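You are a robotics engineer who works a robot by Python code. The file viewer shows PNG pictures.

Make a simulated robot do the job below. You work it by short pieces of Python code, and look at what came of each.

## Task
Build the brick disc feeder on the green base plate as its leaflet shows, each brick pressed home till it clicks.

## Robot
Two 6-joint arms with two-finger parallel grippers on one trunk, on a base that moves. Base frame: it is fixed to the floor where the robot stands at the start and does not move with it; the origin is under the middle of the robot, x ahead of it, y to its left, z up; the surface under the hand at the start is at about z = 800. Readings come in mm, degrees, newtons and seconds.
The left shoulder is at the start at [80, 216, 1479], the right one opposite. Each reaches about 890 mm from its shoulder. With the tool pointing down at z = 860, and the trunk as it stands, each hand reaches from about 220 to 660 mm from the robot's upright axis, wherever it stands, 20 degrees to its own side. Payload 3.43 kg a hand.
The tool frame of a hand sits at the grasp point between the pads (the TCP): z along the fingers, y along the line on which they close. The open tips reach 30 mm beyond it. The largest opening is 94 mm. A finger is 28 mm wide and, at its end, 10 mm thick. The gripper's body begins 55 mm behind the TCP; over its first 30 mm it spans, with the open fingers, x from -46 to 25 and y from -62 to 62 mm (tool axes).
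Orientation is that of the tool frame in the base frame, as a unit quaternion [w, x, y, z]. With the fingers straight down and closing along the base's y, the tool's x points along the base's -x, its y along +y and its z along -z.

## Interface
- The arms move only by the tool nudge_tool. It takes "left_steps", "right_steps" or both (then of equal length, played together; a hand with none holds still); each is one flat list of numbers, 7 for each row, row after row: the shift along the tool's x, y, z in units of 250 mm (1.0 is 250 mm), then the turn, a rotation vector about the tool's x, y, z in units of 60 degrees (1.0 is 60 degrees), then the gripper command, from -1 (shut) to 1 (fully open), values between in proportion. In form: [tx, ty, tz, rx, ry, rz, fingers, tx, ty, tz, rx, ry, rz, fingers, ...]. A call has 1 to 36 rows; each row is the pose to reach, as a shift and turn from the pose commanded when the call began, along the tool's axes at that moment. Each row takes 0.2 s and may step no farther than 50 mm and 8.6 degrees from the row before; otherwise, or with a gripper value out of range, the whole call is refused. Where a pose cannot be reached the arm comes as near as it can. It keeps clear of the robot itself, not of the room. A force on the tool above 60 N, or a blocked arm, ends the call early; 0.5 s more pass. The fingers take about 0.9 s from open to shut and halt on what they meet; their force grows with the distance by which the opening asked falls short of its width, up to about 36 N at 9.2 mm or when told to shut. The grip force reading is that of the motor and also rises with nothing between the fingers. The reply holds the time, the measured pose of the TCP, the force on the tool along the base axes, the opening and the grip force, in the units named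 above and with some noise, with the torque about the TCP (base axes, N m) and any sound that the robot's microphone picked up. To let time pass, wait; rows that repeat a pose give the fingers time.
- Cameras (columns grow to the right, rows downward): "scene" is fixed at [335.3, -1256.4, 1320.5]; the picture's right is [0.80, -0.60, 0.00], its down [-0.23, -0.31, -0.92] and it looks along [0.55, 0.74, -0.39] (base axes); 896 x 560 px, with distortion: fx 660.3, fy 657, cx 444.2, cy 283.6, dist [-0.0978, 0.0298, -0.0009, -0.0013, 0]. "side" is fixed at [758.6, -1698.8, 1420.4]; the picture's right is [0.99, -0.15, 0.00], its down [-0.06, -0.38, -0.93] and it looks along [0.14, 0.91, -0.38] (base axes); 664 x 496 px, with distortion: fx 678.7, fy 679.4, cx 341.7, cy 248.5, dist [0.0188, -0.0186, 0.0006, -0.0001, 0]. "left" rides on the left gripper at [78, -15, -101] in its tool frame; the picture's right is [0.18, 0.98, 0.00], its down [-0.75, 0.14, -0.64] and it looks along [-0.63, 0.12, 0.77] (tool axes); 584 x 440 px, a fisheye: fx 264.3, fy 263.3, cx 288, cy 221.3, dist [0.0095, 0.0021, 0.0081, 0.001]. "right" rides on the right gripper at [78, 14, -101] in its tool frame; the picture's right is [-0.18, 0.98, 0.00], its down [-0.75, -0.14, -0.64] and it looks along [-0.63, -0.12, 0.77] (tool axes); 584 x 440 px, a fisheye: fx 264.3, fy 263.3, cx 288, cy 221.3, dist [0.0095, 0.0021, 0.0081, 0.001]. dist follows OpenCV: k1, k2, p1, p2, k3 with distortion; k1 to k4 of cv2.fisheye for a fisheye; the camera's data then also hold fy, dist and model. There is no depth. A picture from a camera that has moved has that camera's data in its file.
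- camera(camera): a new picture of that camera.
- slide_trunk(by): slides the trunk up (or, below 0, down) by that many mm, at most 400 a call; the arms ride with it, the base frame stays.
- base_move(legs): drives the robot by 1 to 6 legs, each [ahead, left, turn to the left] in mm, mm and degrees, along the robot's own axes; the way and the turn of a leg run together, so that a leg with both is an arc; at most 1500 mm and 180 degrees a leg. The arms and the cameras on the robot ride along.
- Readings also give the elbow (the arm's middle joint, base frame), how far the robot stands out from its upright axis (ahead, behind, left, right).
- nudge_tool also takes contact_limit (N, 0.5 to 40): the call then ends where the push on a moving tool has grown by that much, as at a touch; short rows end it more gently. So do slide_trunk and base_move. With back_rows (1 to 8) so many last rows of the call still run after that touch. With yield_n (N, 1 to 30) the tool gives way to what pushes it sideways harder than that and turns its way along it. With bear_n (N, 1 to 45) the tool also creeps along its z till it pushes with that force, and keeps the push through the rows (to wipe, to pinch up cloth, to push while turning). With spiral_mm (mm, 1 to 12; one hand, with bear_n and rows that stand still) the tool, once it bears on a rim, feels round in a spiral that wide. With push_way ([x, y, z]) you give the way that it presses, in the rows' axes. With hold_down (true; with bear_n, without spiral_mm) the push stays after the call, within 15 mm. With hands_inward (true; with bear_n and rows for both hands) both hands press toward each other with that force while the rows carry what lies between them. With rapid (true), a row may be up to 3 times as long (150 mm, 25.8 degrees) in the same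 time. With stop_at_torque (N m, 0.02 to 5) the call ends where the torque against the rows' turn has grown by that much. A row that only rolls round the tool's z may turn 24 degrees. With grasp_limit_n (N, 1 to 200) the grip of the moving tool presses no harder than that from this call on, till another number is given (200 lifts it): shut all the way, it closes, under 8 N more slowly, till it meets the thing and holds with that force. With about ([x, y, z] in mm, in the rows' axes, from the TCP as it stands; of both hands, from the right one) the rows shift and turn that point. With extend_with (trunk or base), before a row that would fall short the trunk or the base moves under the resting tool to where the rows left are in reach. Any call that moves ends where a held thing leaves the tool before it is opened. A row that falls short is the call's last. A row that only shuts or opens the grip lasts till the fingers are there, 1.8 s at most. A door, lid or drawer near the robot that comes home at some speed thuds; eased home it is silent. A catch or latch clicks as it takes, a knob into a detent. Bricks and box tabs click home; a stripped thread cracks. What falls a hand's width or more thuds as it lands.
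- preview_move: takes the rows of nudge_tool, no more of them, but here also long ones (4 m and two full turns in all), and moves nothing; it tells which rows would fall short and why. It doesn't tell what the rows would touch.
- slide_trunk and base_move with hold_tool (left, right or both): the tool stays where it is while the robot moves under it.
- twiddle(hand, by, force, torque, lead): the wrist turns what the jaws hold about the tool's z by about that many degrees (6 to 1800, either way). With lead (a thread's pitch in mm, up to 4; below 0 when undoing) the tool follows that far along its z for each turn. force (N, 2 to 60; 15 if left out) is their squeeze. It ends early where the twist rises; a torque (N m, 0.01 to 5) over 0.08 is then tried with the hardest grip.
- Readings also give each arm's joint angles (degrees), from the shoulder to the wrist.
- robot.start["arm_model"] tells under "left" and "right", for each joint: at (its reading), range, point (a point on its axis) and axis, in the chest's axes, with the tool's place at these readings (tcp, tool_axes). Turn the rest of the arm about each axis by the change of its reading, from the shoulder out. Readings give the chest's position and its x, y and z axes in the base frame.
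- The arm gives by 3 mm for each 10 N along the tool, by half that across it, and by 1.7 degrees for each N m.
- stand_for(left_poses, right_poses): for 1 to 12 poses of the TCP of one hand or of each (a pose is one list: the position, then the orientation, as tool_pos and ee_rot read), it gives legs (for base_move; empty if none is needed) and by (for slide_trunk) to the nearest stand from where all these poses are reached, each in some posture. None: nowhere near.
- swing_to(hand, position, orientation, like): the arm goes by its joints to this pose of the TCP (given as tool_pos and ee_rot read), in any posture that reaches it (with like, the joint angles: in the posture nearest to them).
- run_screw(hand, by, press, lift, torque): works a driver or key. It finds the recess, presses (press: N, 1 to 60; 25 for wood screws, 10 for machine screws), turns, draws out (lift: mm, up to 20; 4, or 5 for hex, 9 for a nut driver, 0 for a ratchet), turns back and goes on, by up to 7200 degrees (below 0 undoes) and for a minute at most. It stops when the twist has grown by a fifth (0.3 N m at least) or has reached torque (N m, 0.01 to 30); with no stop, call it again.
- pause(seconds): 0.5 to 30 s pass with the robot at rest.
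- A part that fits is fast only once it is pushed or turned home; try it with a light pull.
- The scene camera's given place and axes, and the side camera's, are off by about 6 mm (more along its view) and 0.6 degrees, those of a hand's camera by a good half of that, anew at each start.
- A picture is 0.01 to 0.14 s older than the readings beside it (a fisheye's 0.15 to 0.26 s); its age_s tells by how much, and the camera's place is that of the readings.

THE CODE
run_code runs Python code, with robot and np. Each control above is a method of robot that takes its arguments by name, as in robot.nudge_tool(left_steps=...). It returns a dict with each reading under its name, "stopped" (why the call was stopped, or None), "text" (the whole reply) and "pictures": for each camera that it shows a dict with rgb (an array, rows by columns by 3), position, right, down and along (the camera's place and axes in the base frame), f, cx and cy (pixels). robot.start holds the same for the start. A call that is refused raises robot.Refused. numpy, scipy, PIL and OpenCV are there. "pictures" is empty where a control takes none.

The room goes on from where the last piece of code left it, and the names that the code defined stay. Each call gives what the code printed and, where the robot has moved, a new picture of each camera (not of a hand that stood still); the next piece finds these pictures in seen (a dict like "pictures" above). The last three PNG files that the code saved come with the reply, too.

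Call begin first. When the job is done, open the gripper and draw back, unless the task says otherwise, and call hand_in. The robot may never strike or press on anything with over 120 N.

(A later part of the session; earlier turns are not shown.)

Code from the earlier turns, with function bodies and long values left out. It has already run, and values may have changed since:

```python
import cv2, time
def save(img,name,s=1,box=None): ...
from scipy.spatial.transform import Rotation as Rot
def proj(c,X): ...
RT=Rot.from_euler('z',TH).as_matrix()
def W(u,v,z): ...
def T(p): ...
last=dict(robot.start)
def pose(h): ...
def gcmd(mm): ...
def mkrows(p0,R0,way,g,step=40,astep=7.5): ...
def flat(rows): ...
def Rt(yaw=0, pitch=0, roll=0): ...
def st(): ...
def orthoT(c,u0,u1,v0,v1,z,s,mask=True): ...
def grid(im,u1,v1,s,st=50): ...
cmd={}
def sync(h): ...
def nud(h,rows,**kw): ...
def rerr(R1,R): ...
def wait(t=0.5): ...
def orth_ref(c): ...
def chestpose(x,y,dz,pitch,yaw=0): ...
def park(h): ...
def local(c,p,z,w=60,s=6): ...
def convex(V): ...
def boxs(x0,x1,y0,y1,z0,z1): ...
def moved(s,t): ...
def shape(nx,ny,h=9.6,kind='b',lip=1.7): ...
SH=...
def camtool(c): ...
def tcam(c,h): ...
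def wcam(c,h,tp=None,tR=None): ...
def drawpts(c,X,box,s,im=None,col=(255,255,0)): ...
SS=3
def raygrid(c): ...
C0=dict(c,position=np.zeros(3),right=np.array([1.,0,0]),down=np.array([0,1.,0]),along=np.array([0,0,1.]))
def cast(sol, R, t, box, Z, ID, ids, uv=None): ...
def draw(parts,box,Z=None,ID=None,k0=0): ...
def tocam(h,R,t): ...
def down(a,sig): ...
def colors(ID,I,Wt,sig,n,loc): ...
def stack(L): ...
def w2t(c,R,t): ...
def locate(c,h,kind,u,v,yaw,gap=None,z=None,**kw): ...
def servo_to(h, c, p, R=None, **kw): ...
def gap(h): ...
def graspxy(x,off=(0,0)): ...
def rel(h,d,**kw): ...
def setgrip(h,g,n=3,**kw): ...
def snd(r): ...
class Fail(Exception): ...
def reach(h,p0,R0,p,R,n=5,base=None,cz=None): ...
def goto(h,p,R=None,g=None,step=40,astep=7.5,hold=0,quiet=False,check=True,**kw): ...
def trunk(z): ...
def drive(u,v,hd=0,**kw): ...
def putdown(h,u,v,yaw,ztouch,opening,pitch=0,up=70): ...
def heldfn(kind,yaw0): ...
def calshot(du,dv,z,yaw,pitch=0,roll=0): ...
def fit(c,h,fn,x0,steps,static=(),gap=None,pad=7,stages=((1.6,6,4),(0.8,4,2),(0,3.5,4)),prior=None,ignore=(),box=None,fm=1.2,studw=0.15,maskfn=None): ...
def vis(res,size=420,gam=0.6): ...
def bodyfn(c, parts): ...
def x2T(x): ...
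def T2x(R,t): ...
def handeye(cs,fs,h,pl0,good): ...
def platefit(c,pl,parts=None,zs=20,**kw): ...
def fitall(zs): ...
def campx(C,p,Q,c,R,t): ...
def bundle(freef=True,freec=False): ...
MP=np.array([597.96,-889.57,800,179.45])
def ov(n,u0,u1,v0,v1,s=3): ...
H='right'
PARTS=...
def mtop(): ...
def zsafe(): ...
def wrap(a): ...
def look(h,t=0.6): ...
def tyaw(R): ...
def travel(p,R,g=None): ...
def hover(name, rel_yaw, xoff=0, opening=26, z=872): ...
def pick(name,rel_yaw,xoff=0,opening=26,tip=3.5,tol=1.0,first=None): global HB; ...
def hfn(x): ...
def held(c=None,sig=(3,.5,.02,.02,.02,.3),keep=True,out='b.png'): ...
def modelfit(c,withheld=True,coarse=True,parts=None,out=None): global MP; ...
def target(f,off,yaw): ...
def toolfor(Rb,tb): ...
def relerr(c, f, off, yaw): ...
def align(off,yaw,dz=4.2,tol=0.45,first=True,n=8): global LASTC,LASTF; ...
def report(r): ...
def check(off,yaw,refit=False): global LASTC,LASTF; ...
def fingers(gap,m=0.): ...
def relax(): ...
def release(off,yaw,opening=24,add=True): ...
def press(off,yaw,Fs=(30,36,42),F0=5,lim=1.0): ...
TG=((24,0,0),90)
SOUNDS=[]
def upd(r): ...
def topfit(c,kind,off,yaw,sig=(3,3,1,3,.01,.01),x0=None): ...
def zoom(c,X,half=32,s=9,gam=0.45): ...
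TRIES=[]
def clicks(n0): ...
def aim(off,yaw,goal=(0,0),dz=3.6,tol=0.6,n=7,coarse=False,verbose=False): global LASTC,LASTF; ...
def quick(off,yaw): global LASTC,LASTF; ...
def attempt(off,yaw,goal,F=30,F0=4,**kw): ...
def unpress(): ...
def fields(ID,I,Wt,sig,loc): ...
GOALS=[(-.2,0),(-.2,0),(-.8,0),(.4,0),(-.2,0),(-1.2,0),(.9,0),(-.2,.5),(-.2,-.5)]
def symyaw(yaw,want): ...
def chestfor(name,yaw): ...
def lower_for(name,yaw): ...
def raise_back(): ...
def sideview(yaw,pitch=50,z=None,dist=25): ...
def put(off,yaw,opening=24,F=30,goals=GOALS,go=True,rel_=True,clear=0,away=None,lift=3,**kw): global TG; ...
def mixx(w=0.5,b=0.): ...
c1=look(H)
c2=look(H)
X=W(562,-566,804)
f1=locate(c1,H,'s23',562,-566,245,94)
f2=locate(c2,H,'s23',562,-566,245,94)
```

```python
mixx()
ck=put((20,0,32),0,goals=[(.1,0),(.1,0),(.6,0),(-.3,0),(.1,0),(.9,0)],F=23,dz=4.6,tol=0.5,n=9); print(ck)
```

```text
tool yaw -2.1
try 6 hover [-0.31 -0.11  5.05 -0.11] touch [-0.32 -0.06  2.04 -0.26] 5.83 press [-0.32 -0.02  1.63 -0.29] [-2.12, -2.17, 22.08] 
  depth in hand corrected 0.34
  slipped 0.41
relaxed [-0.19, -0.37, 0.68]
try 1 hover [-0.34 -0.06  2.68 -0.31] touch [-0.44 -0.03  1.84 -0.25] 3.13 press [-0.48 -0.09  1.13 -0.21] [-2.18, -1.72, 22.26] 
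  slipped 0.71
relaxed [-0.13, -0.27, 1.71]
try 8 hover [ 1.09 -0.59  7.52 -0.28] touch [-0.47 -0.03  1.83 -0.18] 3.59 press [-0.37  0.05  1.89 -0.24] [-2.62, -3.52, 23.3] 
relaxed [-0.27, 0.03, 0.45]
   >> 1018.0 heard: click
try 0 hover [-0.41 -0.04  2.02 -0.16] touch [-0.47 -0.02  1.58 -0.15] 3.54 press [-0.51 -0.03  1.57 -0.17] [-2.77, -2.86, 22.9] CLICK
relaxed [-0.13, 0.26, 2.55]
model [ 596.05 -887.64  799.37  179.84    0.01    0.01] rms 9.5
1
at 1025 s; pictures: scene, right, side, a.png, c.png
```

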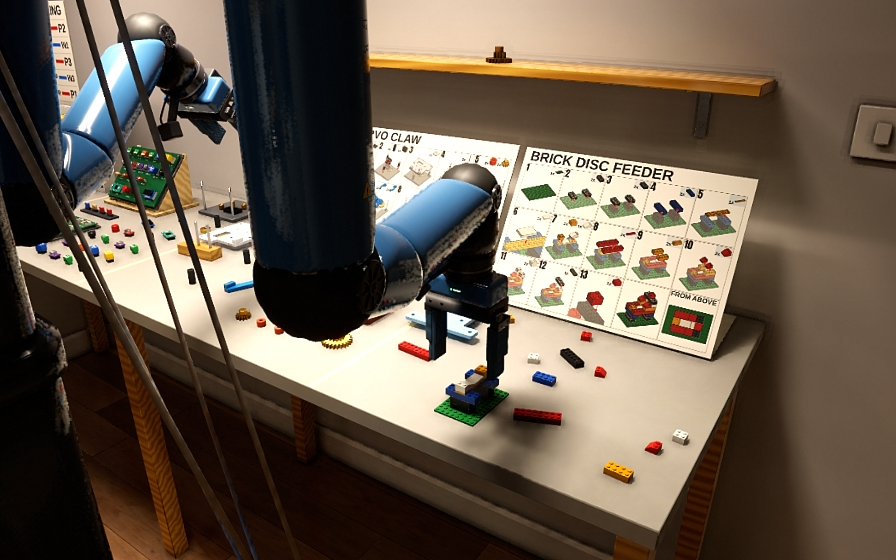

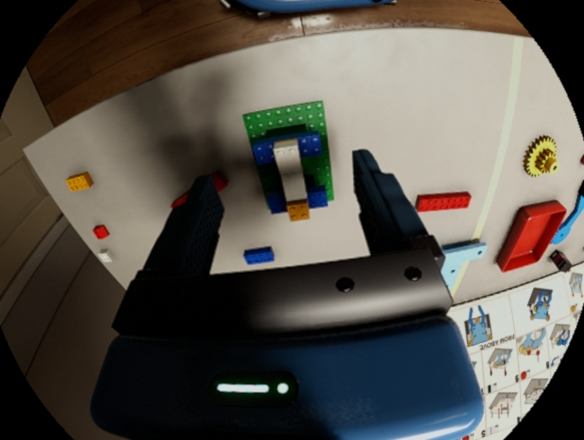

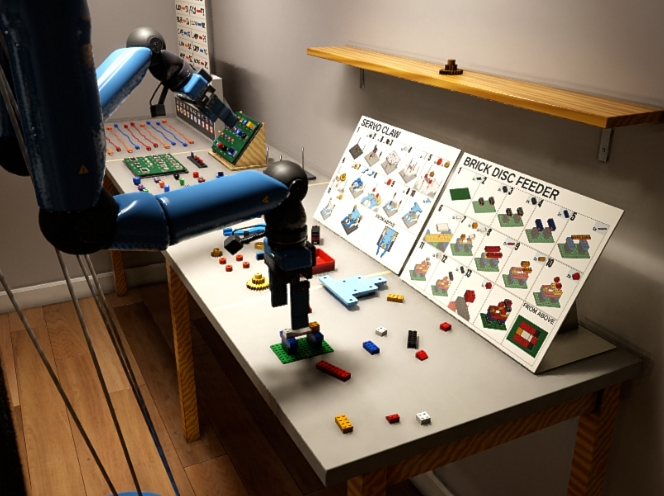

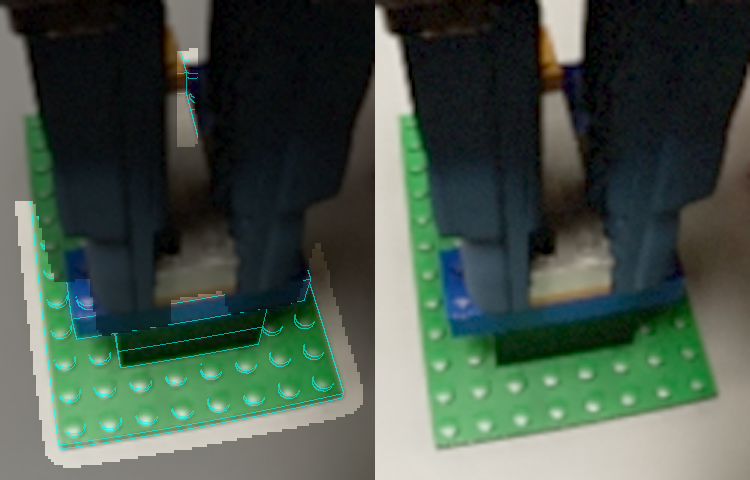

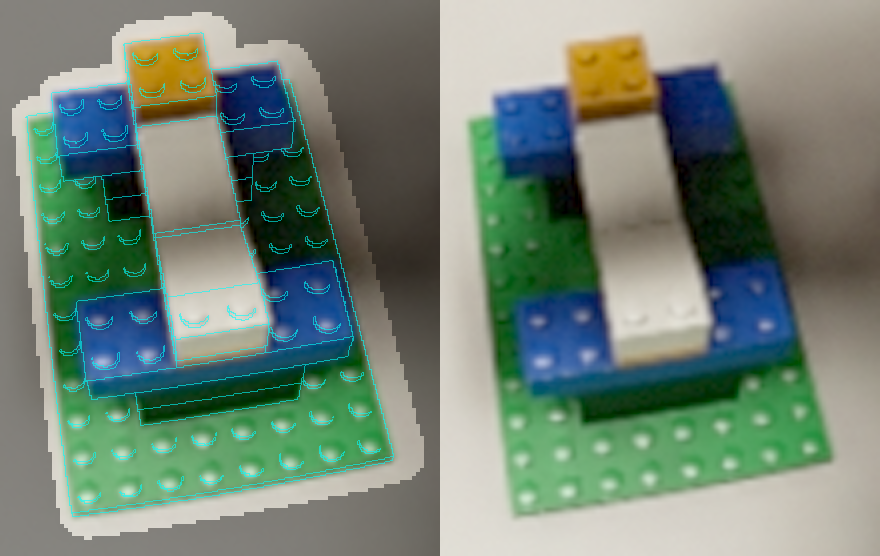

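```python
c=sideview(-90,55); f=modelfit(c,withheld=False); print(f['x'],f['rms']); save(vis(f,700,.6),'a.png')
save(zoom(c,W(MP[0],MP[1],838),70,7,.6)[200:750],'b.png')
```

```text
[ 595.35 -887.6   800.61  179.62    0.03    0.03] 14.503396987915039
at 1033 s; pictures: scene, right, side, a.png, b.png
```

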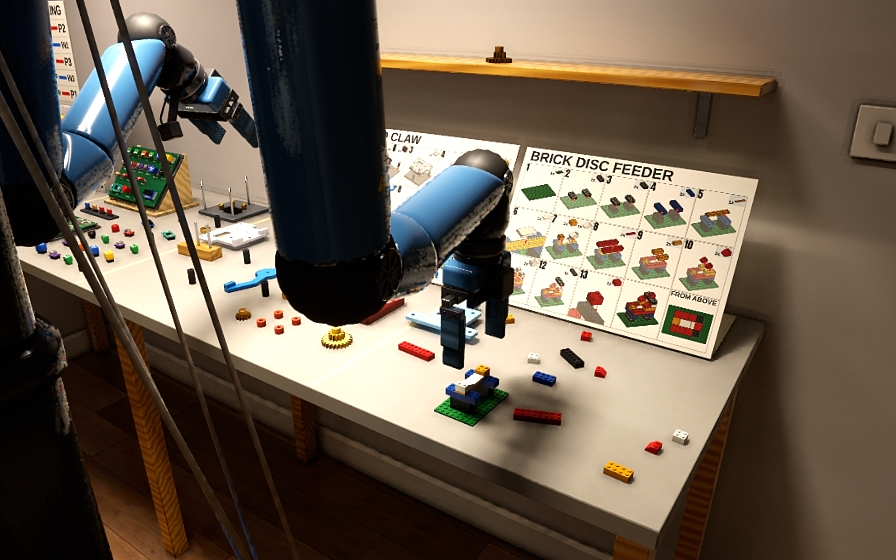

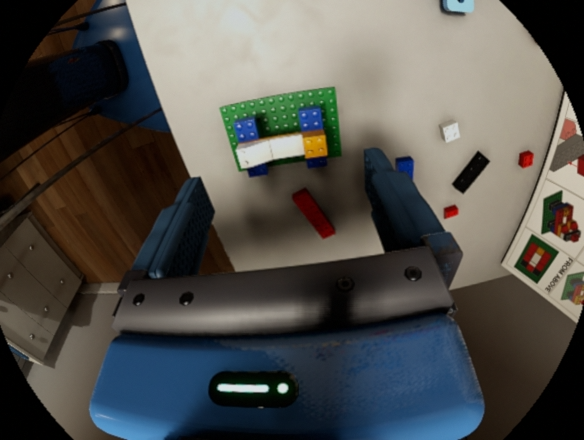

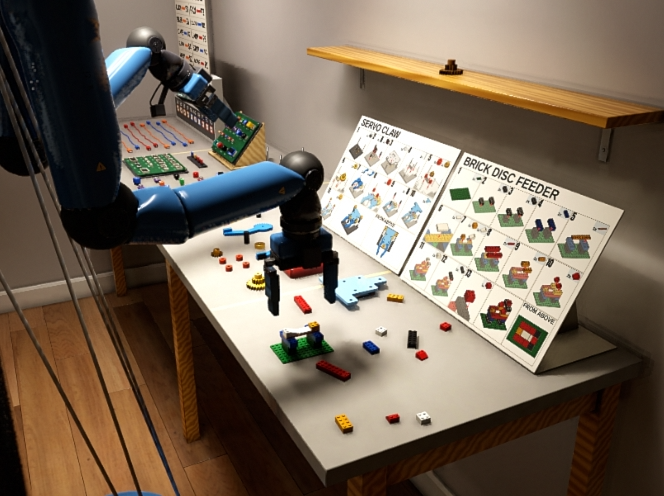

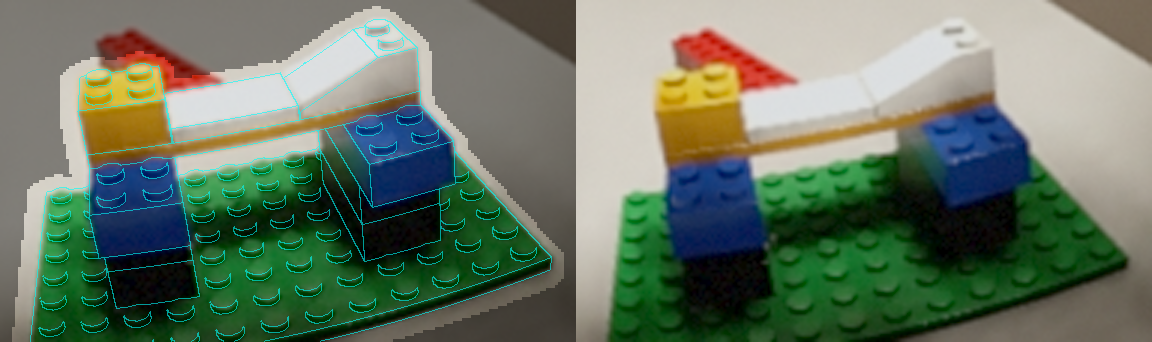

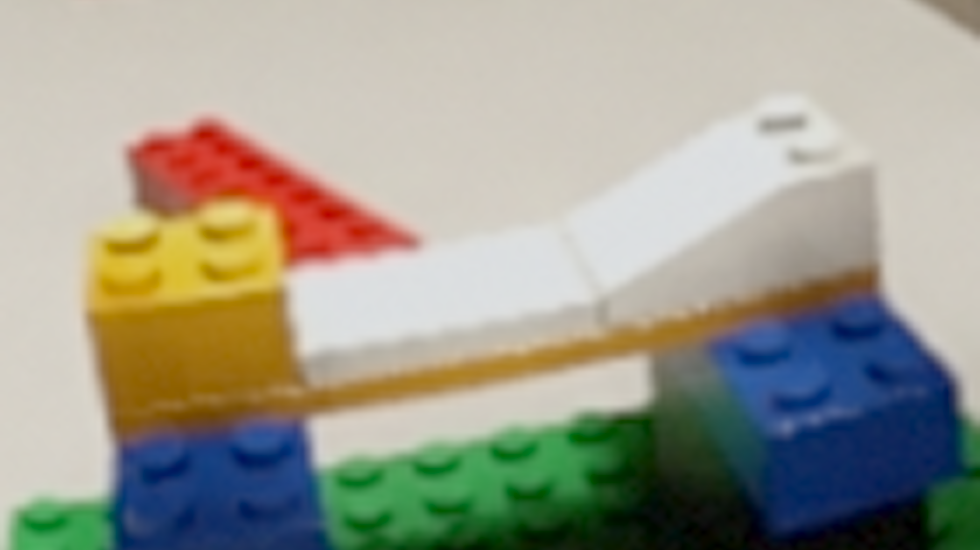

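```python
def slipof(ca,cb):
    (s,R,t),=hfn(HB['x']); Rr,tt=tocam(H,R,t); V=s['body']['V']; uv=proj(C0,V[V[:,2]>V[:,2].max()-.1]@Rr.T+tt)
    m=np.zeros((440,584),np.uint8); cv2.fillConvexPoly(m,cv2.convexHull(uv.round().astype(np.int32)),1); m=cv2.dilate(m,np.ones((3,3),np.uint8))
    box=(200,100,360,240); Z=np.zeros((140*SS,160*SS),np.float32); ID=np.zeros(Z.shape,np.int32); Ri,ti=tocam(H,np.eye(3),np.zeros(3))
    draw([(s,Rr,tt)],box,Z,ID)
    for q in fingers(ca['gap'],1.5): cast(q,Ri,ti,box,Z,ID,np.ones(6,int))
    m=m[100:240,200:360]*(ID[1::SS,1::SS]!=1)
    g=lambda c:cv2.GaussianBlur(c['rgb'][100:240,200:360].astype(np.float32).mean(-1),(0,0),.8)
    A,B=g(ca),g(cb); gy=np.gradient((A+B)/2,axis=0); k=m>0
    x=np.linalg.lstsq(np.c_[gy[k],A[k],np.ones(k.sum())],(A-B)[k],rcond=None)[0]
    return round(float(x[0]/0.9),2)
def attempt(off,yaw,goal,F=30,F0=4,**kw):
    n0=len(SOUNDS); e0,it=aim(off,yaw,goal,**kw)
    nud(H,[[0,0,0,0,0,0,-1]]*9,bear_n=F0); e1=quick(off,yaw); c1=LASTC; f1=last[H+'_mean force']
    print('try',it,'hover',e0,'touch',e1,f1[2])
    e2=None; sl=0
    if np.hypot(*(e1[:2]-goal))<1.6 and e1[2]<2.9:
        for FF in (F,F+5,F+9):
            r=nud(H,[[0,0,0,0,0,0,-1]]*12,bear_n=FF); e2=quick(off,yaw); sl=slipof(c1,LASTC)
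            print('   press',FF,e2,last[H+'_mean force'],'slip',sl)
            if clicks(n0) or e1[2]-e2[2]-max(sl,0)<0.3 or sl>1.5: break
        if not clicks(n0) and e1[2]-e2[2]-max(sl,0)>=0.45:
            relax(); save(vis(LASTF,560,.55),'a.png'); raise Fail('part-way in, no click')
    ck=clicks(n0); TRIES.append((HB['name'],e0,e1,e2,ck))
    return ck
f=pick('redA',-90,xoff=-7.2,opening=74); print(HB)
```

```text
hover redA [ 664.7  -738.01   85.95] moved [ 1.7  -0.01 -0.05] rms 7.0 [93.  5.  3.]
aligned 1 [0.88 0.51 0.03] rms 6.2
before closing [-5.33  0.26 32.32] dyaw 0.1 rms 4.8
gap 62.4 35.5 [-1.2, 0.0, 0.5] []
held [-5.03  0.01 32.33  0.    0.01 -0.38] sd [0.02 0.28 0.02] rms 6.3 gap 62.4
{'name': 'redA', 'kind': '28', 'ry': 90, 'x': array([-5.03,  0.01, 32.33,  0.  ,  0.01, -0.38]), 'pre': array([-5.33,  0.26, 32.32])}
at 1045 s; pictures: scene, right, side, a.png, b.png
```

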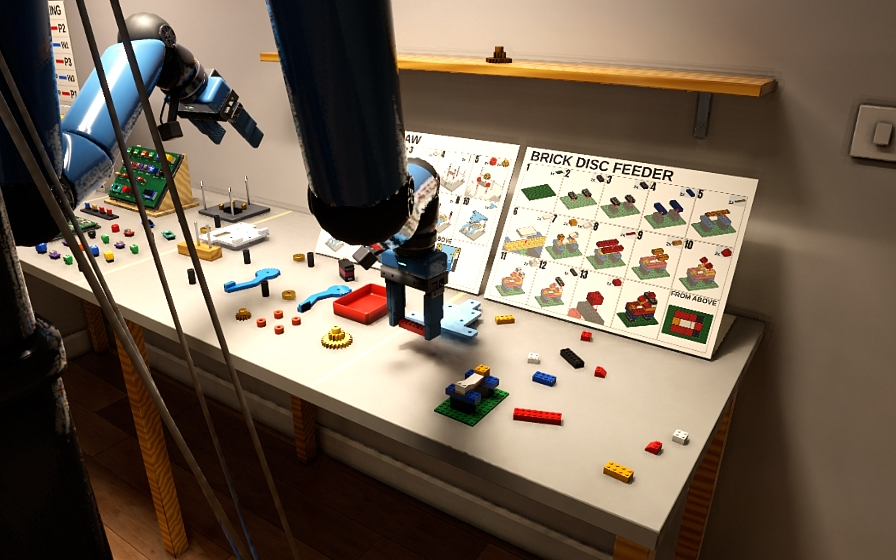

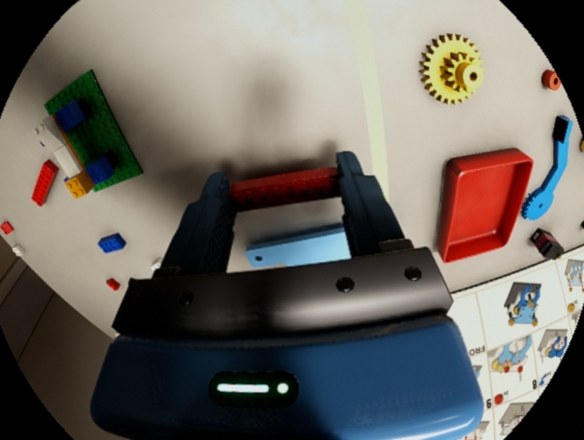

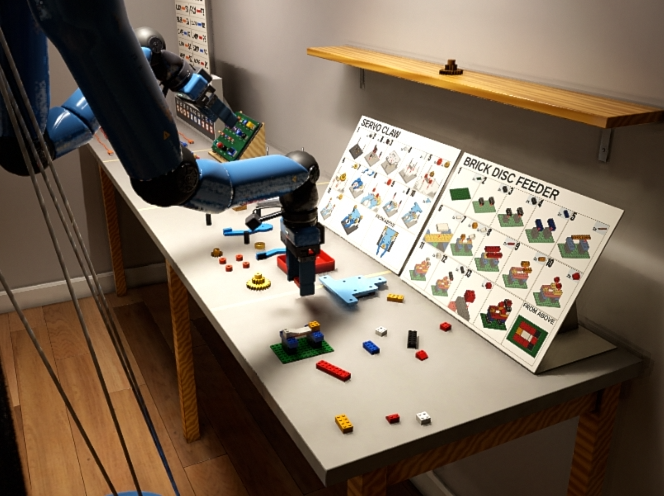

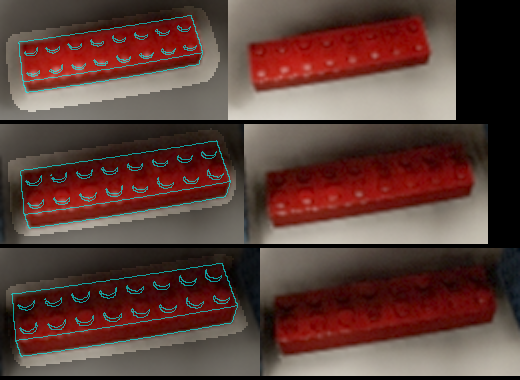

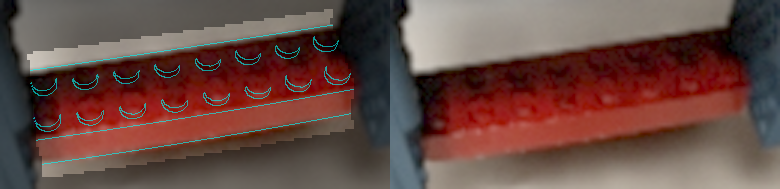

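```python
def setdown(opening,z=None):
    # puts the held brick on the table right below
    rel(H,(0,0,800+HB['x'][2]+5-pose(H)[0][2]),step=12)
    r=rel(H,(0,0,-10),step=1.2,contact_limit=2,quiet=True); assert r['stopped']
    c=look(H); (s,R,t),=hfn(HB['x']); p=T(c['tp']+c['tR']@t); y=Rot.from_matrix(RT.T@c['tR']@R).as_euler('ZYX',degrees=True)[0]
    PARTS[HB['name']]=(HB['kind'],p[0],p[1],y); setgrip(H,gcmd(opening),3); rel(H,(0,0,16),step=4)
def pick(name,rel_yaw,xoff=0,opening=26,tip=3.5,tol=1.0,first=None,xr=(-2,2),zr=(-1.2,1.2)):
    c,f=first or hover(name,rel_yaw,xoff,opening); V=[vis(f,260)]
    kind=PARTS[name][0]; zt=830+SH[kind]['h']+1.7+4
    for it in range(5):
        x=np.array(PARTS[name][1:]); R=Rt(wrap(x[2]+rel_yaw)); p=W(x[0],x[1],zt)-R[:,0]*xoff
        e=c['tR'].T@(p-c['tp']); 
        if it and abs(e[0])<tol*1.3 and abs(e[1])<tol*1.3 and abs(wrap(tyaw(R)-tyaw(c['tR'])))<2: break
        servo_to(H,c,p,R,step=10,g=gcmd(opening),hold=1); c=look(H)
        f=locate(c,H,kind,*x,c['gap'],fm=0.8,pad=5,stages=((1.0,4,4),(0,3,4))); PARTS[name]=(kind,*f['x'])
        if np.linalg.norm(f['x'][:2]-x[:2])>4 or abs(f['x'][2]-x[2])>6: save(stack(V+[vis(f,260)]),'a.png'); raise Fail(f'fit jumped {x} {f["x"]}')
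    print('aligned',it,e,'rms',round(f['rms'],1))
    rel(H,(0,0,830+tip-c['tp'][2]),step=2.5,contact_limit=3)
    for it in range(7):
        c=look(H); x=np.array(PARTS[name][1:])
        f=locate(c,H,kind,*x,c['gap'],fm=0.8,pad=5,stages=((0.8,4,2),(0,3,4)))
        d=c['tR'].T@(W(f['x'][0],f['x'][1],800)-c['tp']); print('before closing',d,'dyaw',round(wrap(f['x'][2]+rel_yaw-tyaw(c['tR'])),1),'rms',round(f['rms'],1))
        if xr[0]<=d[0]-xoff<=xr[1] and zr[0]<=d[2]-30-tip<=zr[1]: break
        if it==6: raise Fail('grip not set')
        m=np.array([d[0]-xoff,d[1],d[2]-30-tip])
        if np.linalg.norm(m)<1.2: m[1]+=1.2*(-1)**it
        rel(H,c['tR']@m,step=2,contact_limit=3)
    V.append(vis(f,260))
    r=setgrip(H,-1,2); print('gap',gap(H),last[H+'_grasp_force'],last[H+'_force'])
    rel(H,(0,0,12),step=5); rel(H,(0,0,28),step=15)
    global HB; HB=dict(name=name,kind=kind,ry=-rel_yaw,x=np.array([d[0],0,d[2],0,0,0]),pre=d)
    g=held(out=None); save(stack(V+[vis(g,300,.5)]),'b.png'); return g
setdown(74); c=look(H); f=locate(c,H,*PARTS['redA'],c['gap'],fm=.8); PARTS['redA']=('28',*f['x'])
f=pick('redA',-90,xoff=-7.5,opening=74,first=(c,f),xr=(-1.2,0.6)); print(HB)
```

```text
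aligned 1 [-0.63  0.18  0.78] rms 5.1
before closing [-9.09 -0.49 35.17] dyaw -0.3 rms 3.6
before closing [-7.37  0.2  32.61] dyaw -0.3 rms 3.4
gap 62.7 36.3 [0.2, 0.2, 0.9]
held [-7.49 -0.19 32.62  0.    0.01  0.23] sd [0.02 0.23 0.02] rms 5.0 gap 62.7
{'name': 'redA', 'kind': '28', 'ry': 90, 'x': array([-7.49, -0.19, 32.62,  0.  ,  0.01,  0.23]), 'pre': array([-7.37,  0.2 , 32.61])}
at 1059 s; pictures: scene, right, side, b.png
```

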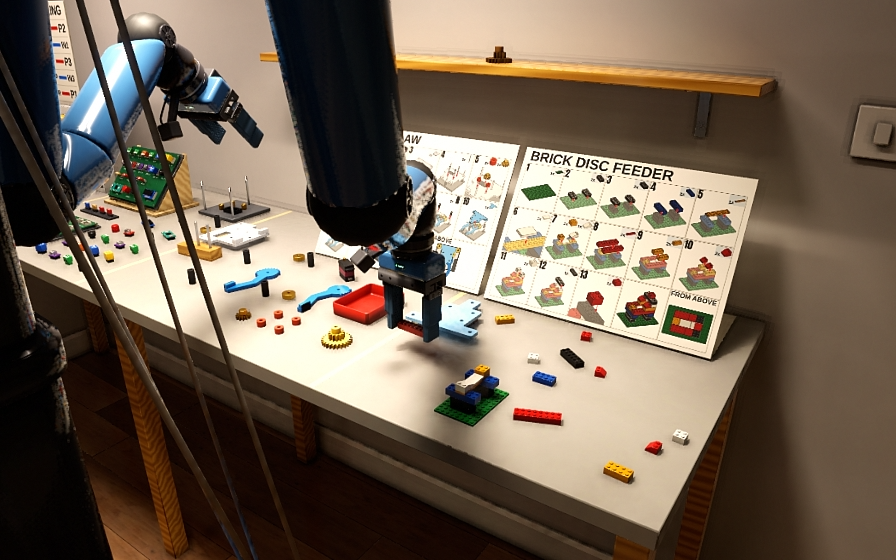

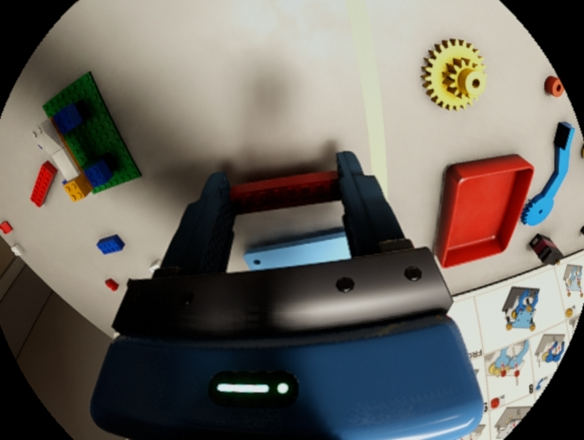

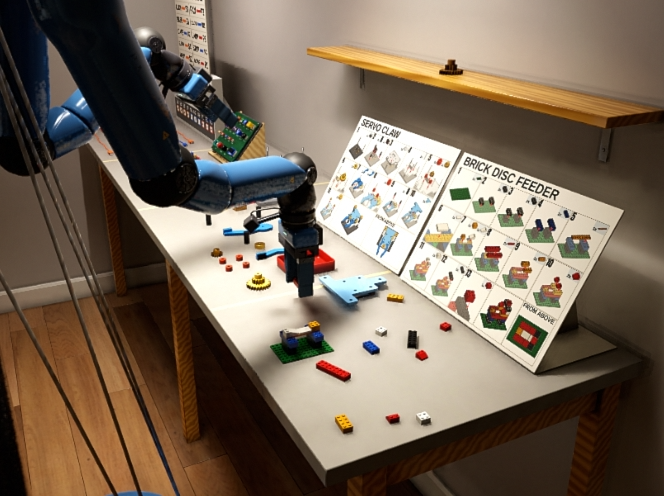

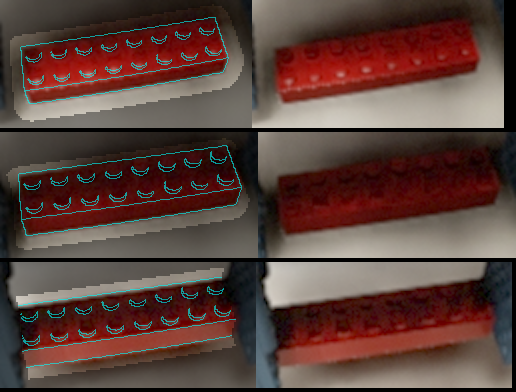

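```python
def bring(off,yaw,clear,away,d=2.0):
    global TG; TG=(off,yaw); a=np.array(away,float)
    p,R=toolfor(*target(dict(x=[MP[0],MP[1],800,MP[3],0,0]),off,yaw)); print('tool yaw',round(tyaw(R),1))
    travel(p+[0,0,clear+14]+R[:,:2]@a*d,R)
    print('above',aim(off,yaw,(d+.5)*a,dz=clear+3,tol=1.0,coarse=True)); e,it=aim(off,yaw,d*a,dz=4,tol=1.3); print('beside',e,it)
mixx()
bring((0,-16,28.8),symyaw(0,-90),14.5,(1,0))
ck=put(*TG,go=False,rel_=False,goals=[(0,0),(0,0),(-.4,0),(.4,0)],F=30,dz=3.8,tol=0.5,n=8); print(ck)
```

```text
tool yaw -90.1
above (array([ 1.67,  0.34, 17.44,  0.05]), 2)
beside [3.06 0.37 3.41 0.05] 2
try 3 hover [-0.33  0.01  3.17 -0.13] touch [-0.42 -0.01  0.65 -0.17] 3.17
   press 30 [-0.06  0.02 -0.22 -0.17] [-2.25, -2.79, 29.39] slip 0.18
   >> 1082.0 heard: click
   press 35 [-0.03  0.03 -0.4  -0.16] [-2.77, -3.2, 33.75] slip 0.15
1
at 1083 s; pictures: scene, right, side, a.png
```

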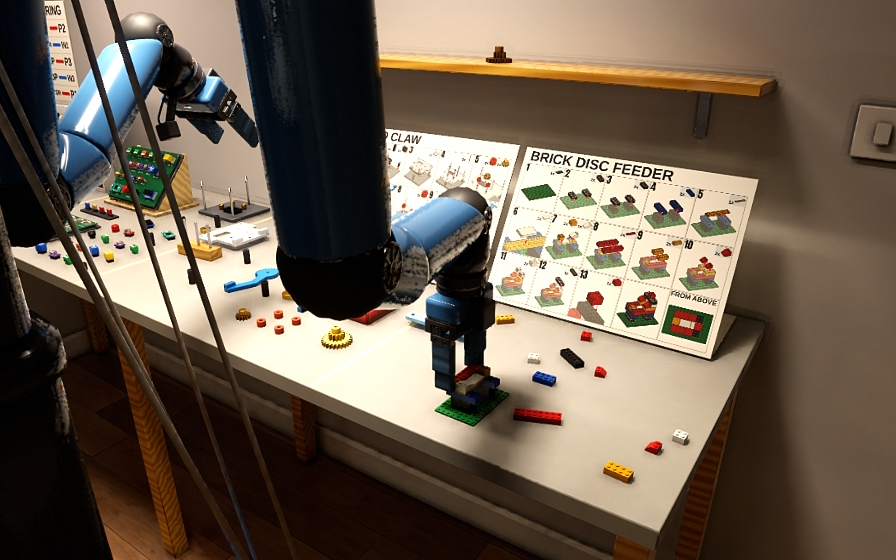

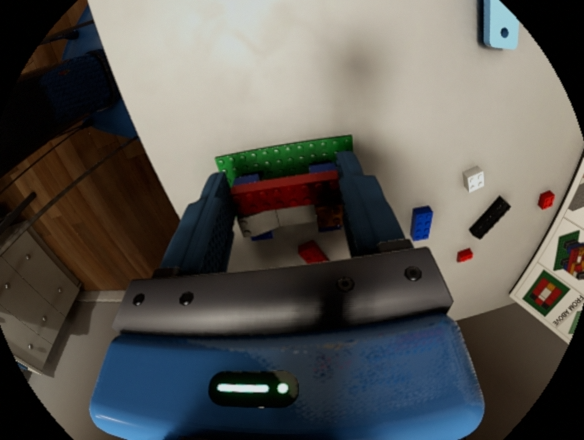

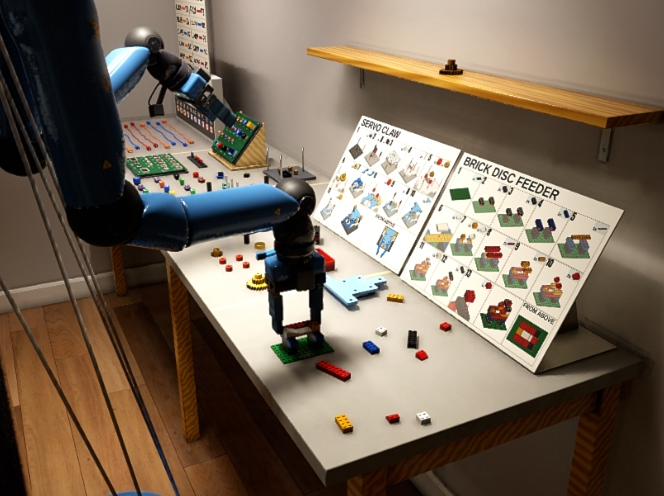

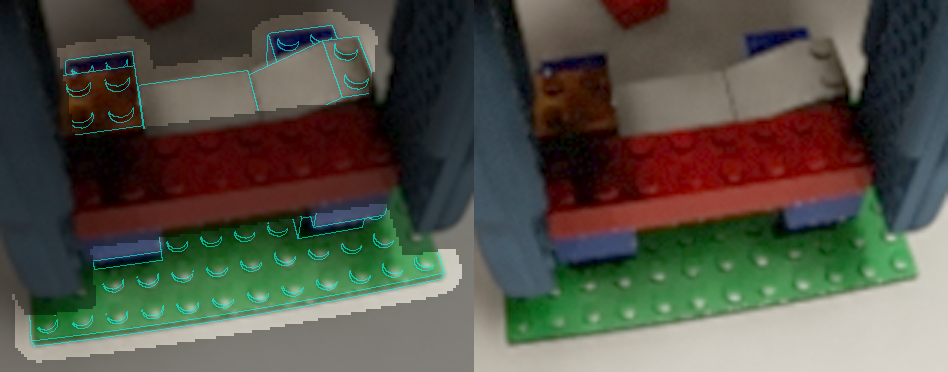

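```python
release(*TG,opening=74)
f=pick('redB',90,xoff=7.5,opening=73,xr=(-0.6,1.2)); print(HB)
```

```text
relaxed [0.0, -0.82, 2.17]
model [ 595.28 -889.02  799.75  180.22    0.01    0.  ] rms 7.6
hover redB [ 612.32 -980.95  -67.6 ] moved [1.32 0.05 0.4 ] rms 6.7 [82.  6.  4.]
aligned 1 [-1.11 -0.32  1.17] rms 5.1
before closing [ 5.88 -1.25 31.95] dyaw -0.0 rms 5.5
before closing [ 5.82  0.01 33.5 ] dyaw 0.0 rms 4.9
before closing [ 8.03  0.75 33.45] dyaw 0.0 rms 6.2
gap 62.6 35.2 [-0.2, -0.1, 0.3]
held [ 8.49 -0.25 33.46  0.    0.   -0.16] sd [0.02 0.06 0.02] rms 11.1 gap 62.6
{'name': 'redB', 'kind': '28', 'ry': -90, 'x': array([ 8.49, -0.25, 33.46,  0.  ,  0.  , -0.16]), 'pre': array([ 8.03,  0.75, 33.45])}
at 1103 s; pictures: scene, right, side, c.png, b.png
```

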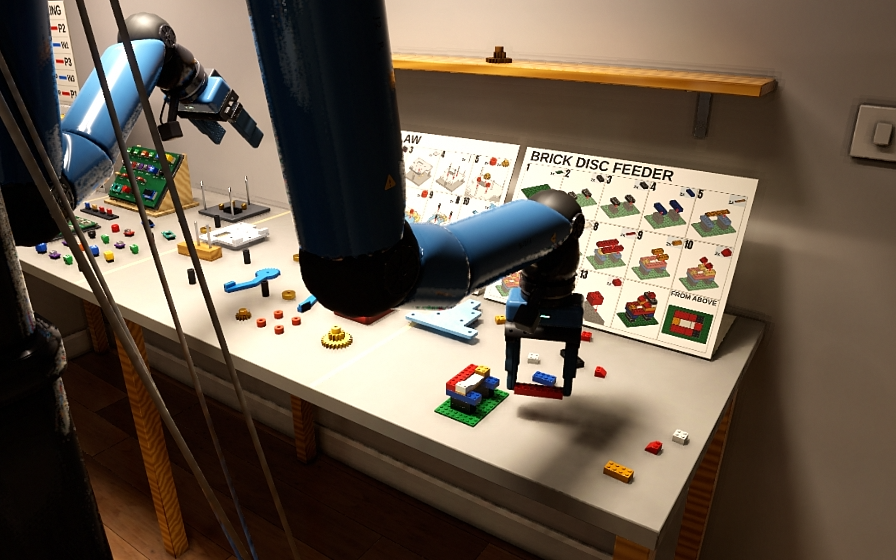

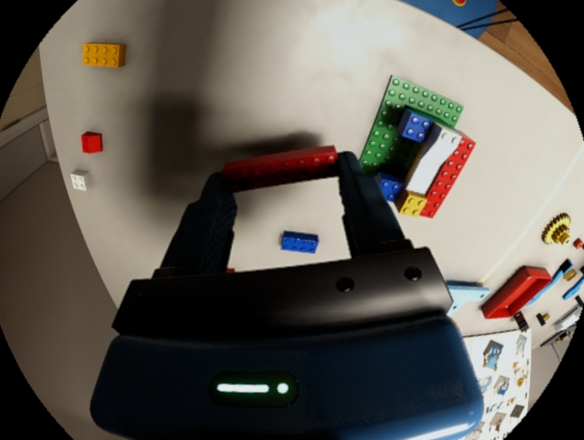

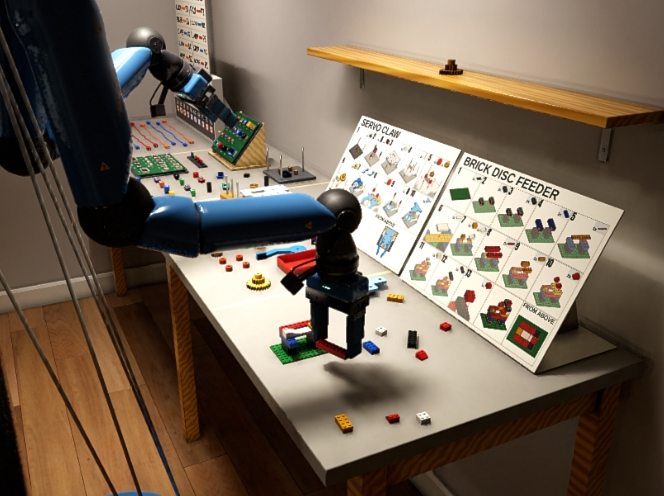

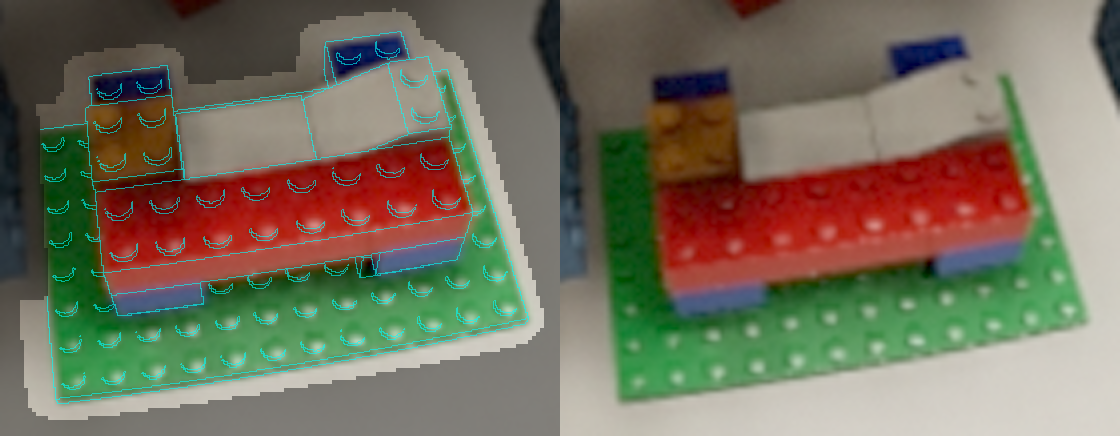

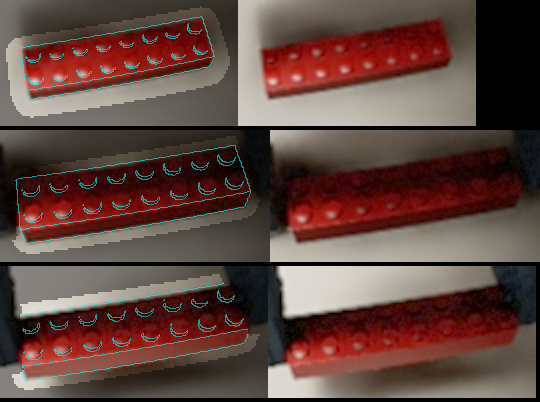

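```python
mixx()
bring((0,16,28.8),symyaw(0,-90),14.5,(-1,0))
ck=put(*TG,go=False,rel_=False,goals=[(0,0),(0,0),(.4,0),(-.4,0)],F=31,dz=3.8,tol=0.5,n=8); print(ck)
```

```text
tool yaw -89.9
above (array([-2.2 , -0.02, 17.57, -0.07]), 2)
beside [-1.73 -0.35  4.38 -0.04] 2
try 1 hover [-0.25 -0.09  3.89  0.48] touch [-0.15  0.42  1.24  0.43] 5.64
   press 31 [-0.02  0.52 -0.1   0.39] [-3.34, -4.98, 32.15] slip 1.67
  depth in hand corrected -0.46
  slipped 1.34
relaxed [-0.04, -0.69, 2.29]
try 0 hover [-0.04 -0.08  3.51  0.15] touch [ 0.14 -0.07  1.41  0.11] 2.93
   >> 1130.8 heard: click
   press 31 [ 0.19 -0.04  0.06  0.12] [-3.35, -4.37, 29.73] slip 0.79
1
at 1131 s; pictures: scene, right, side, a.png
```

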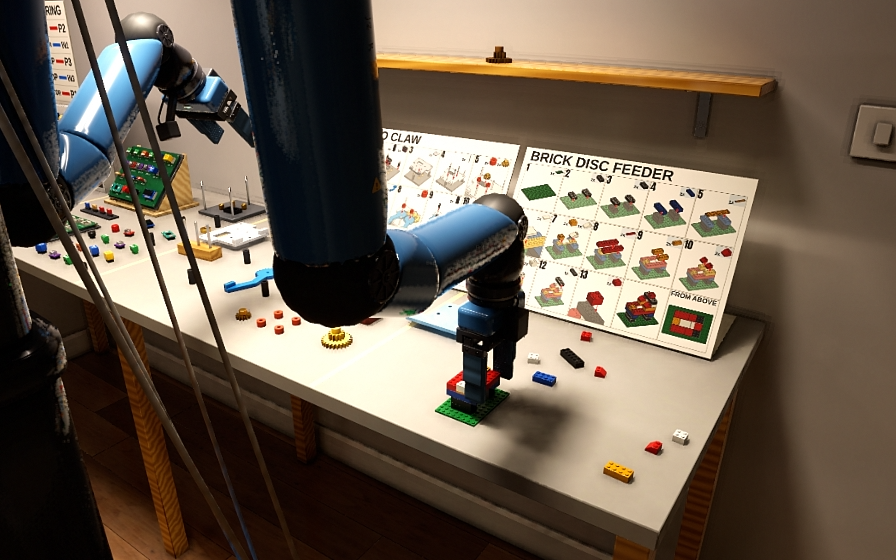

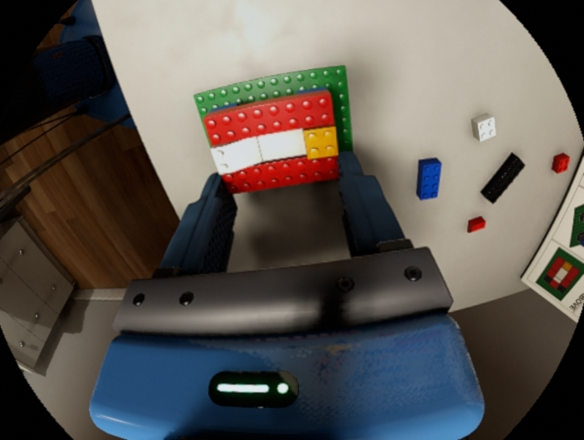

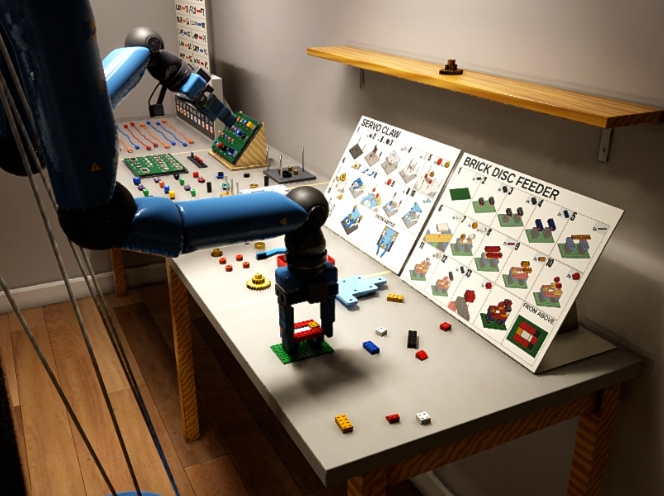

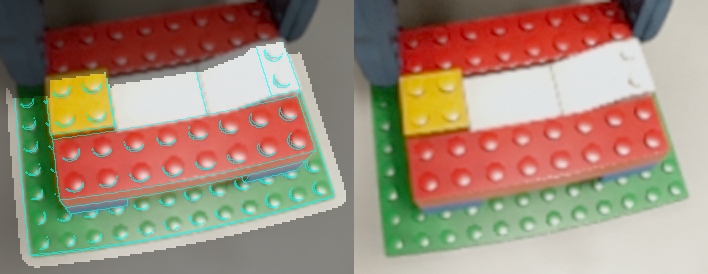

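```python
release(*TG,opening=74)
f=pick('y24A',180,xoff=10,tip=3.0,xr=(-1,1.5),zr=(-0.4,0.9)); print(HB)
```

```text
relaxed [-0.28, -0.5, 2.77]
model [ 591.79 -890.06  800.14  180.88    0.01    0.02] rms 14.9
hover y24A [  561.84 -1116.52    86.48] moved [-1.16 -0.52 -1.52] rms 11.0 [186. 131.  11.]
aligned 2 [-0.24 -0.12 -0.42] rms 8.2
before closing [10.4  -0.96 32.51] dyaw 0.8 rms 9.1
before closing [ 9.69 -1.62 34.42] dyaw 0.9 rms 8.2
before closing [ 9.44 -0.26 33.06] dyaw 0.6 rms 9.1
gap 14.7 36.4 [0.2, -0.3, -0.3]
held [ 8.8  -0.25 33.06 -0.   -0.   -0.05] sd [0.07 0.06 0.02] rms 7.5 gap 14.7
{'name': 'y24A', 'kind': '24', 'ry': -180, 'x': array([ 8.8 , -0.25, 33.06, -0.  , -0.  , -0.05]), 'pre': array([ 9.44, -0.26, 33.06])}
at 1151 s; pictures: scene, right, side, c.png, b.png
```

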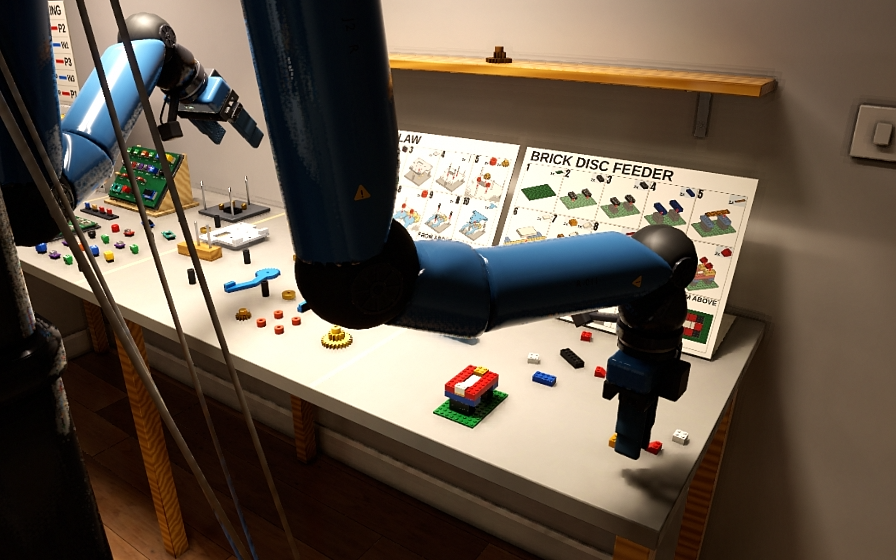

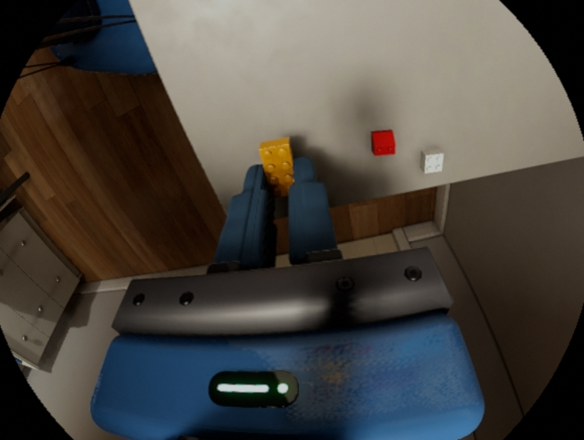

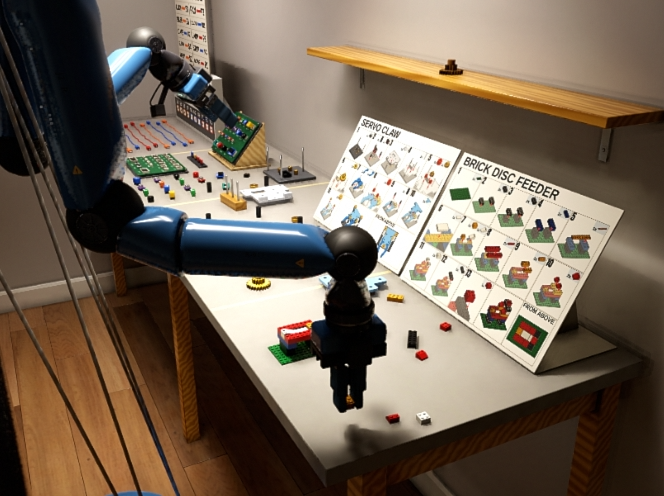

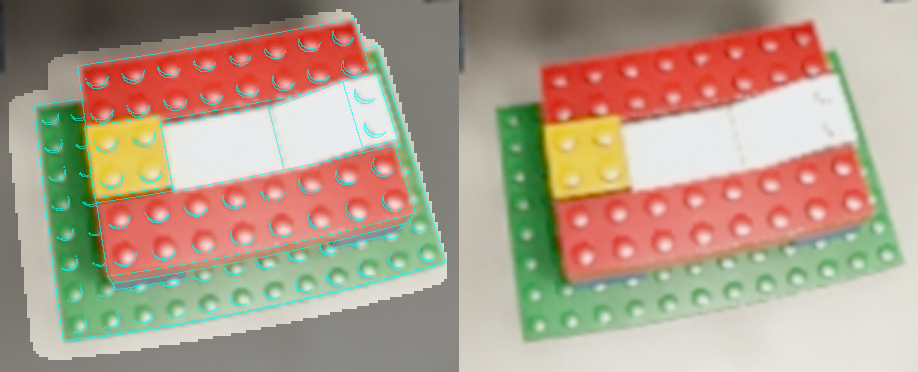

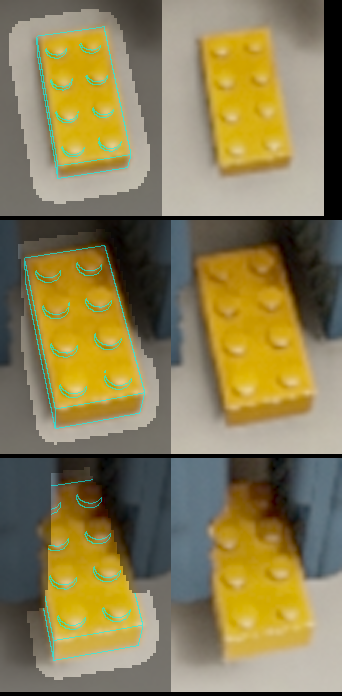

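```python
print(GOALS)
print(SH.keys(), SH['s22'])
from PIL import Image
for k in seen: print(k)
Image.fromarray(seen['scene']['rgb']).save('a.png')
c=look(H); Image.fromarray(c['rgb']).save('b.png')
```

```text
[(-0.2, 0), (-0.2, 0), (-0.8, 0), (0.4, 0), (-0.2, 0), (-1.2, 0), (0.9, 0), (-0.2, 0.5), (-0.2, -0.5)]
dict_keys(['22', '24', '26', '28', 'p28', 't23', 's23', 's22', 'base']) {'body': {'V': array([[-7.9, -7.9,  0. ],
       [-7.9,  7.9,  0. ],
       [-7.9, -7.9,  1.7],
       [-7.9,  7.9,  1.7],
       [ 0. , -7.9,  9.6],
       [ 0. ,  7.9,  9.6],
       [ 7.9, -7.9,  9.6],
       [ 7.9,  7.9,  9.6],
       [ 7.9, -7.9,  0. ],
       [ 7.9,  7.9,  0. ]]), 'N': array([[-1.  , -0.  , -0.  ],
       [-0.71, -0.  ,  0.71],
       [ 0.  , -1.  , -0.  ],
       [ 0.  ,  0.  , -1.  ],
       [-0.  , -0.  ,  1.  ],
       [ 0.  ,  1.  ,  0.  ],
       [ 1.  ,  0.  ,  0.  ]]), 'D': array([-7.9 , -6.79, -7.9 , -0.  , -9.6 , -7.9 , -7.9 ])}, 'studs': [{'V': array([[ 6.45, -4.  ,  9.6 ],
       [ 6.45, -4.  , 11.3 ],
       [ 6.12, -2.78,  9.6 ],
       [ 6.12, -2.78, 11.3 ],
       [ 5.23, -1.88,  9.6 ],
       [ 5.23, -1.88, 11.3 ],
       [ 4.  , -1.55,  9.6 ],
       [ 4.  , -1.55, 11.3 ],
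       [ 2.78, -1.88,  9.6 ],
       [ 2.78, -1.88, 11.3 ],
       [ 1.88, -2.78,  9.6 ],
       [ 1.88, -2.78, 11.3 ],
       [ 1.55, -4.  ,  9.6 ],
       [ 1.55, -4.  , 11.3 ],
       [ 1.88, -5.22,  9.6 ],
       [ 1.88, -5.22, 11.3 ],
       [ 2.77, -6.12,  9.6 ],
       [ 2.77, -6.12, 11.3 ],
       [ 4.  , -6.45,  9.6 ],
       [ 4.  , -6.45, 11.3 ],
       [ 5.23, -6.12,  9.6 ],
       [ 5.23, -6.12, 11.3 ],
       [ 6.12, -5.23,  9.6 ],
       [ 6.12, -5.23, 11.3 ]]), 'N': array([[-0.97, -0.26, -0.  ],
       [-0.97,  0.26, -0.  ],
       [-0.71, -0.71, -0.  ],
       [-0.71,  0.71,  0.  ],
       [-0.26, -0.97,  0.  ],
       [-0.26,  0.97,  0.  ],
       [ 0.  ,  0.  , -1.  ],
       [-0.  ,  0.  ,  1.  ],
       [ 0.26, -0.97, -0.  ],
       [ 0.26,  0.97,  0.  ],
       [ 0.71, -0.71,  0.  ],
       [ 0.71,  0.71, -0.  ],
       [ 0.97, -0.26,  0.  ],
       [ 0.97,  0.26, -0.  ]]), 'D': array([  0.46,   2.53,  -2.37,   3.29,  -5.19,   2.53,   9.6 , -11.3 ,  -7.27,   0.46,  -8.02,  -2.37,  -7.27,  -5.19])}, {'V': array([[ 6.45,  4.  ,  9.6 ],
       [ 6.45,  4.  , 11.3 ],
       [ 6.12,  5.22,  9.6 ],
       [ 6.12,  5.22, 11.3 ],
       [ 5.23,  6.12,  9.6 ],
       [ 5.23,  6.12, 11.3 ],
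       [ 4.  ,  6.45,  9.6 ],
       [ 4.  ,  6.45, 11.3 ],
       [ 2.78,  6.12,  9.6 ],
       [ 2.78,  6.12, 11.3 ],
       [ 1.88,  5.22,  9.6 ],
       [ 1.88,  5.22, 11.3 ],
       [ 1.55,  4.  ,  9.6 ],
       [ 1.55,  4.  , 11.3 ],
       [ 1.88,  2.78,  9.6 ],
       [ 1.88,  2.78, 11.3 ],
       [ 2.77,  1.88,  9.6 ],
       [ 2.77,  1.88, 11.3 ],
       [ 4.  ,  1.55,  9.6 ],
       [ 4.  ,  1.55, 11.3 ],
       [ 5.23,  1.88,  9.6 ],
       [ 5.23,  1.88, 11.3 ],
       [ 6.12,  2.77,  9.6 ],
       [ 6.12,  2.77, 11.3 ]]), 'N': array([[-0.97, -0.26, -0.  ],
       [-0.97,  0.26, -0.  ],
       [-0.71, -0.71, -0.  ],
       [-0.71,  0.71,  0.  ],
       [-0.26, -0.97,  0.  ],
       [-0.26,  0.97,  0.  ],
       [ 0.  ,  0.  , -1.  ],
       [-0.  ,  0.  ,  1.  ],
       [ 0.26, -0.97, -0.  ],
       [ 0.26,  0.97,  0.  ],
       [ 0.71, -0.71,  0.  ],
       [ 0.71,  0.71, -0.  ],
       [ 0.97, -0.26,  0.  ],
       [ 0.97,  0.26, -0.  ]]), 'D': array([  2.53,   0.46,   3.29,  -2.37,   2.53,  -5.19,   9.6 , -11.3 ,   0.46,  -7.27,  -2.37,  -8.02,  -5.19,  -7.27])}], 'nx': 2, 'ny': 2, 'h': 9.6, 'kind': 's'}
scene
right
left
side
at 1152 s; pictures: scene, side, a.png, b.png
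```

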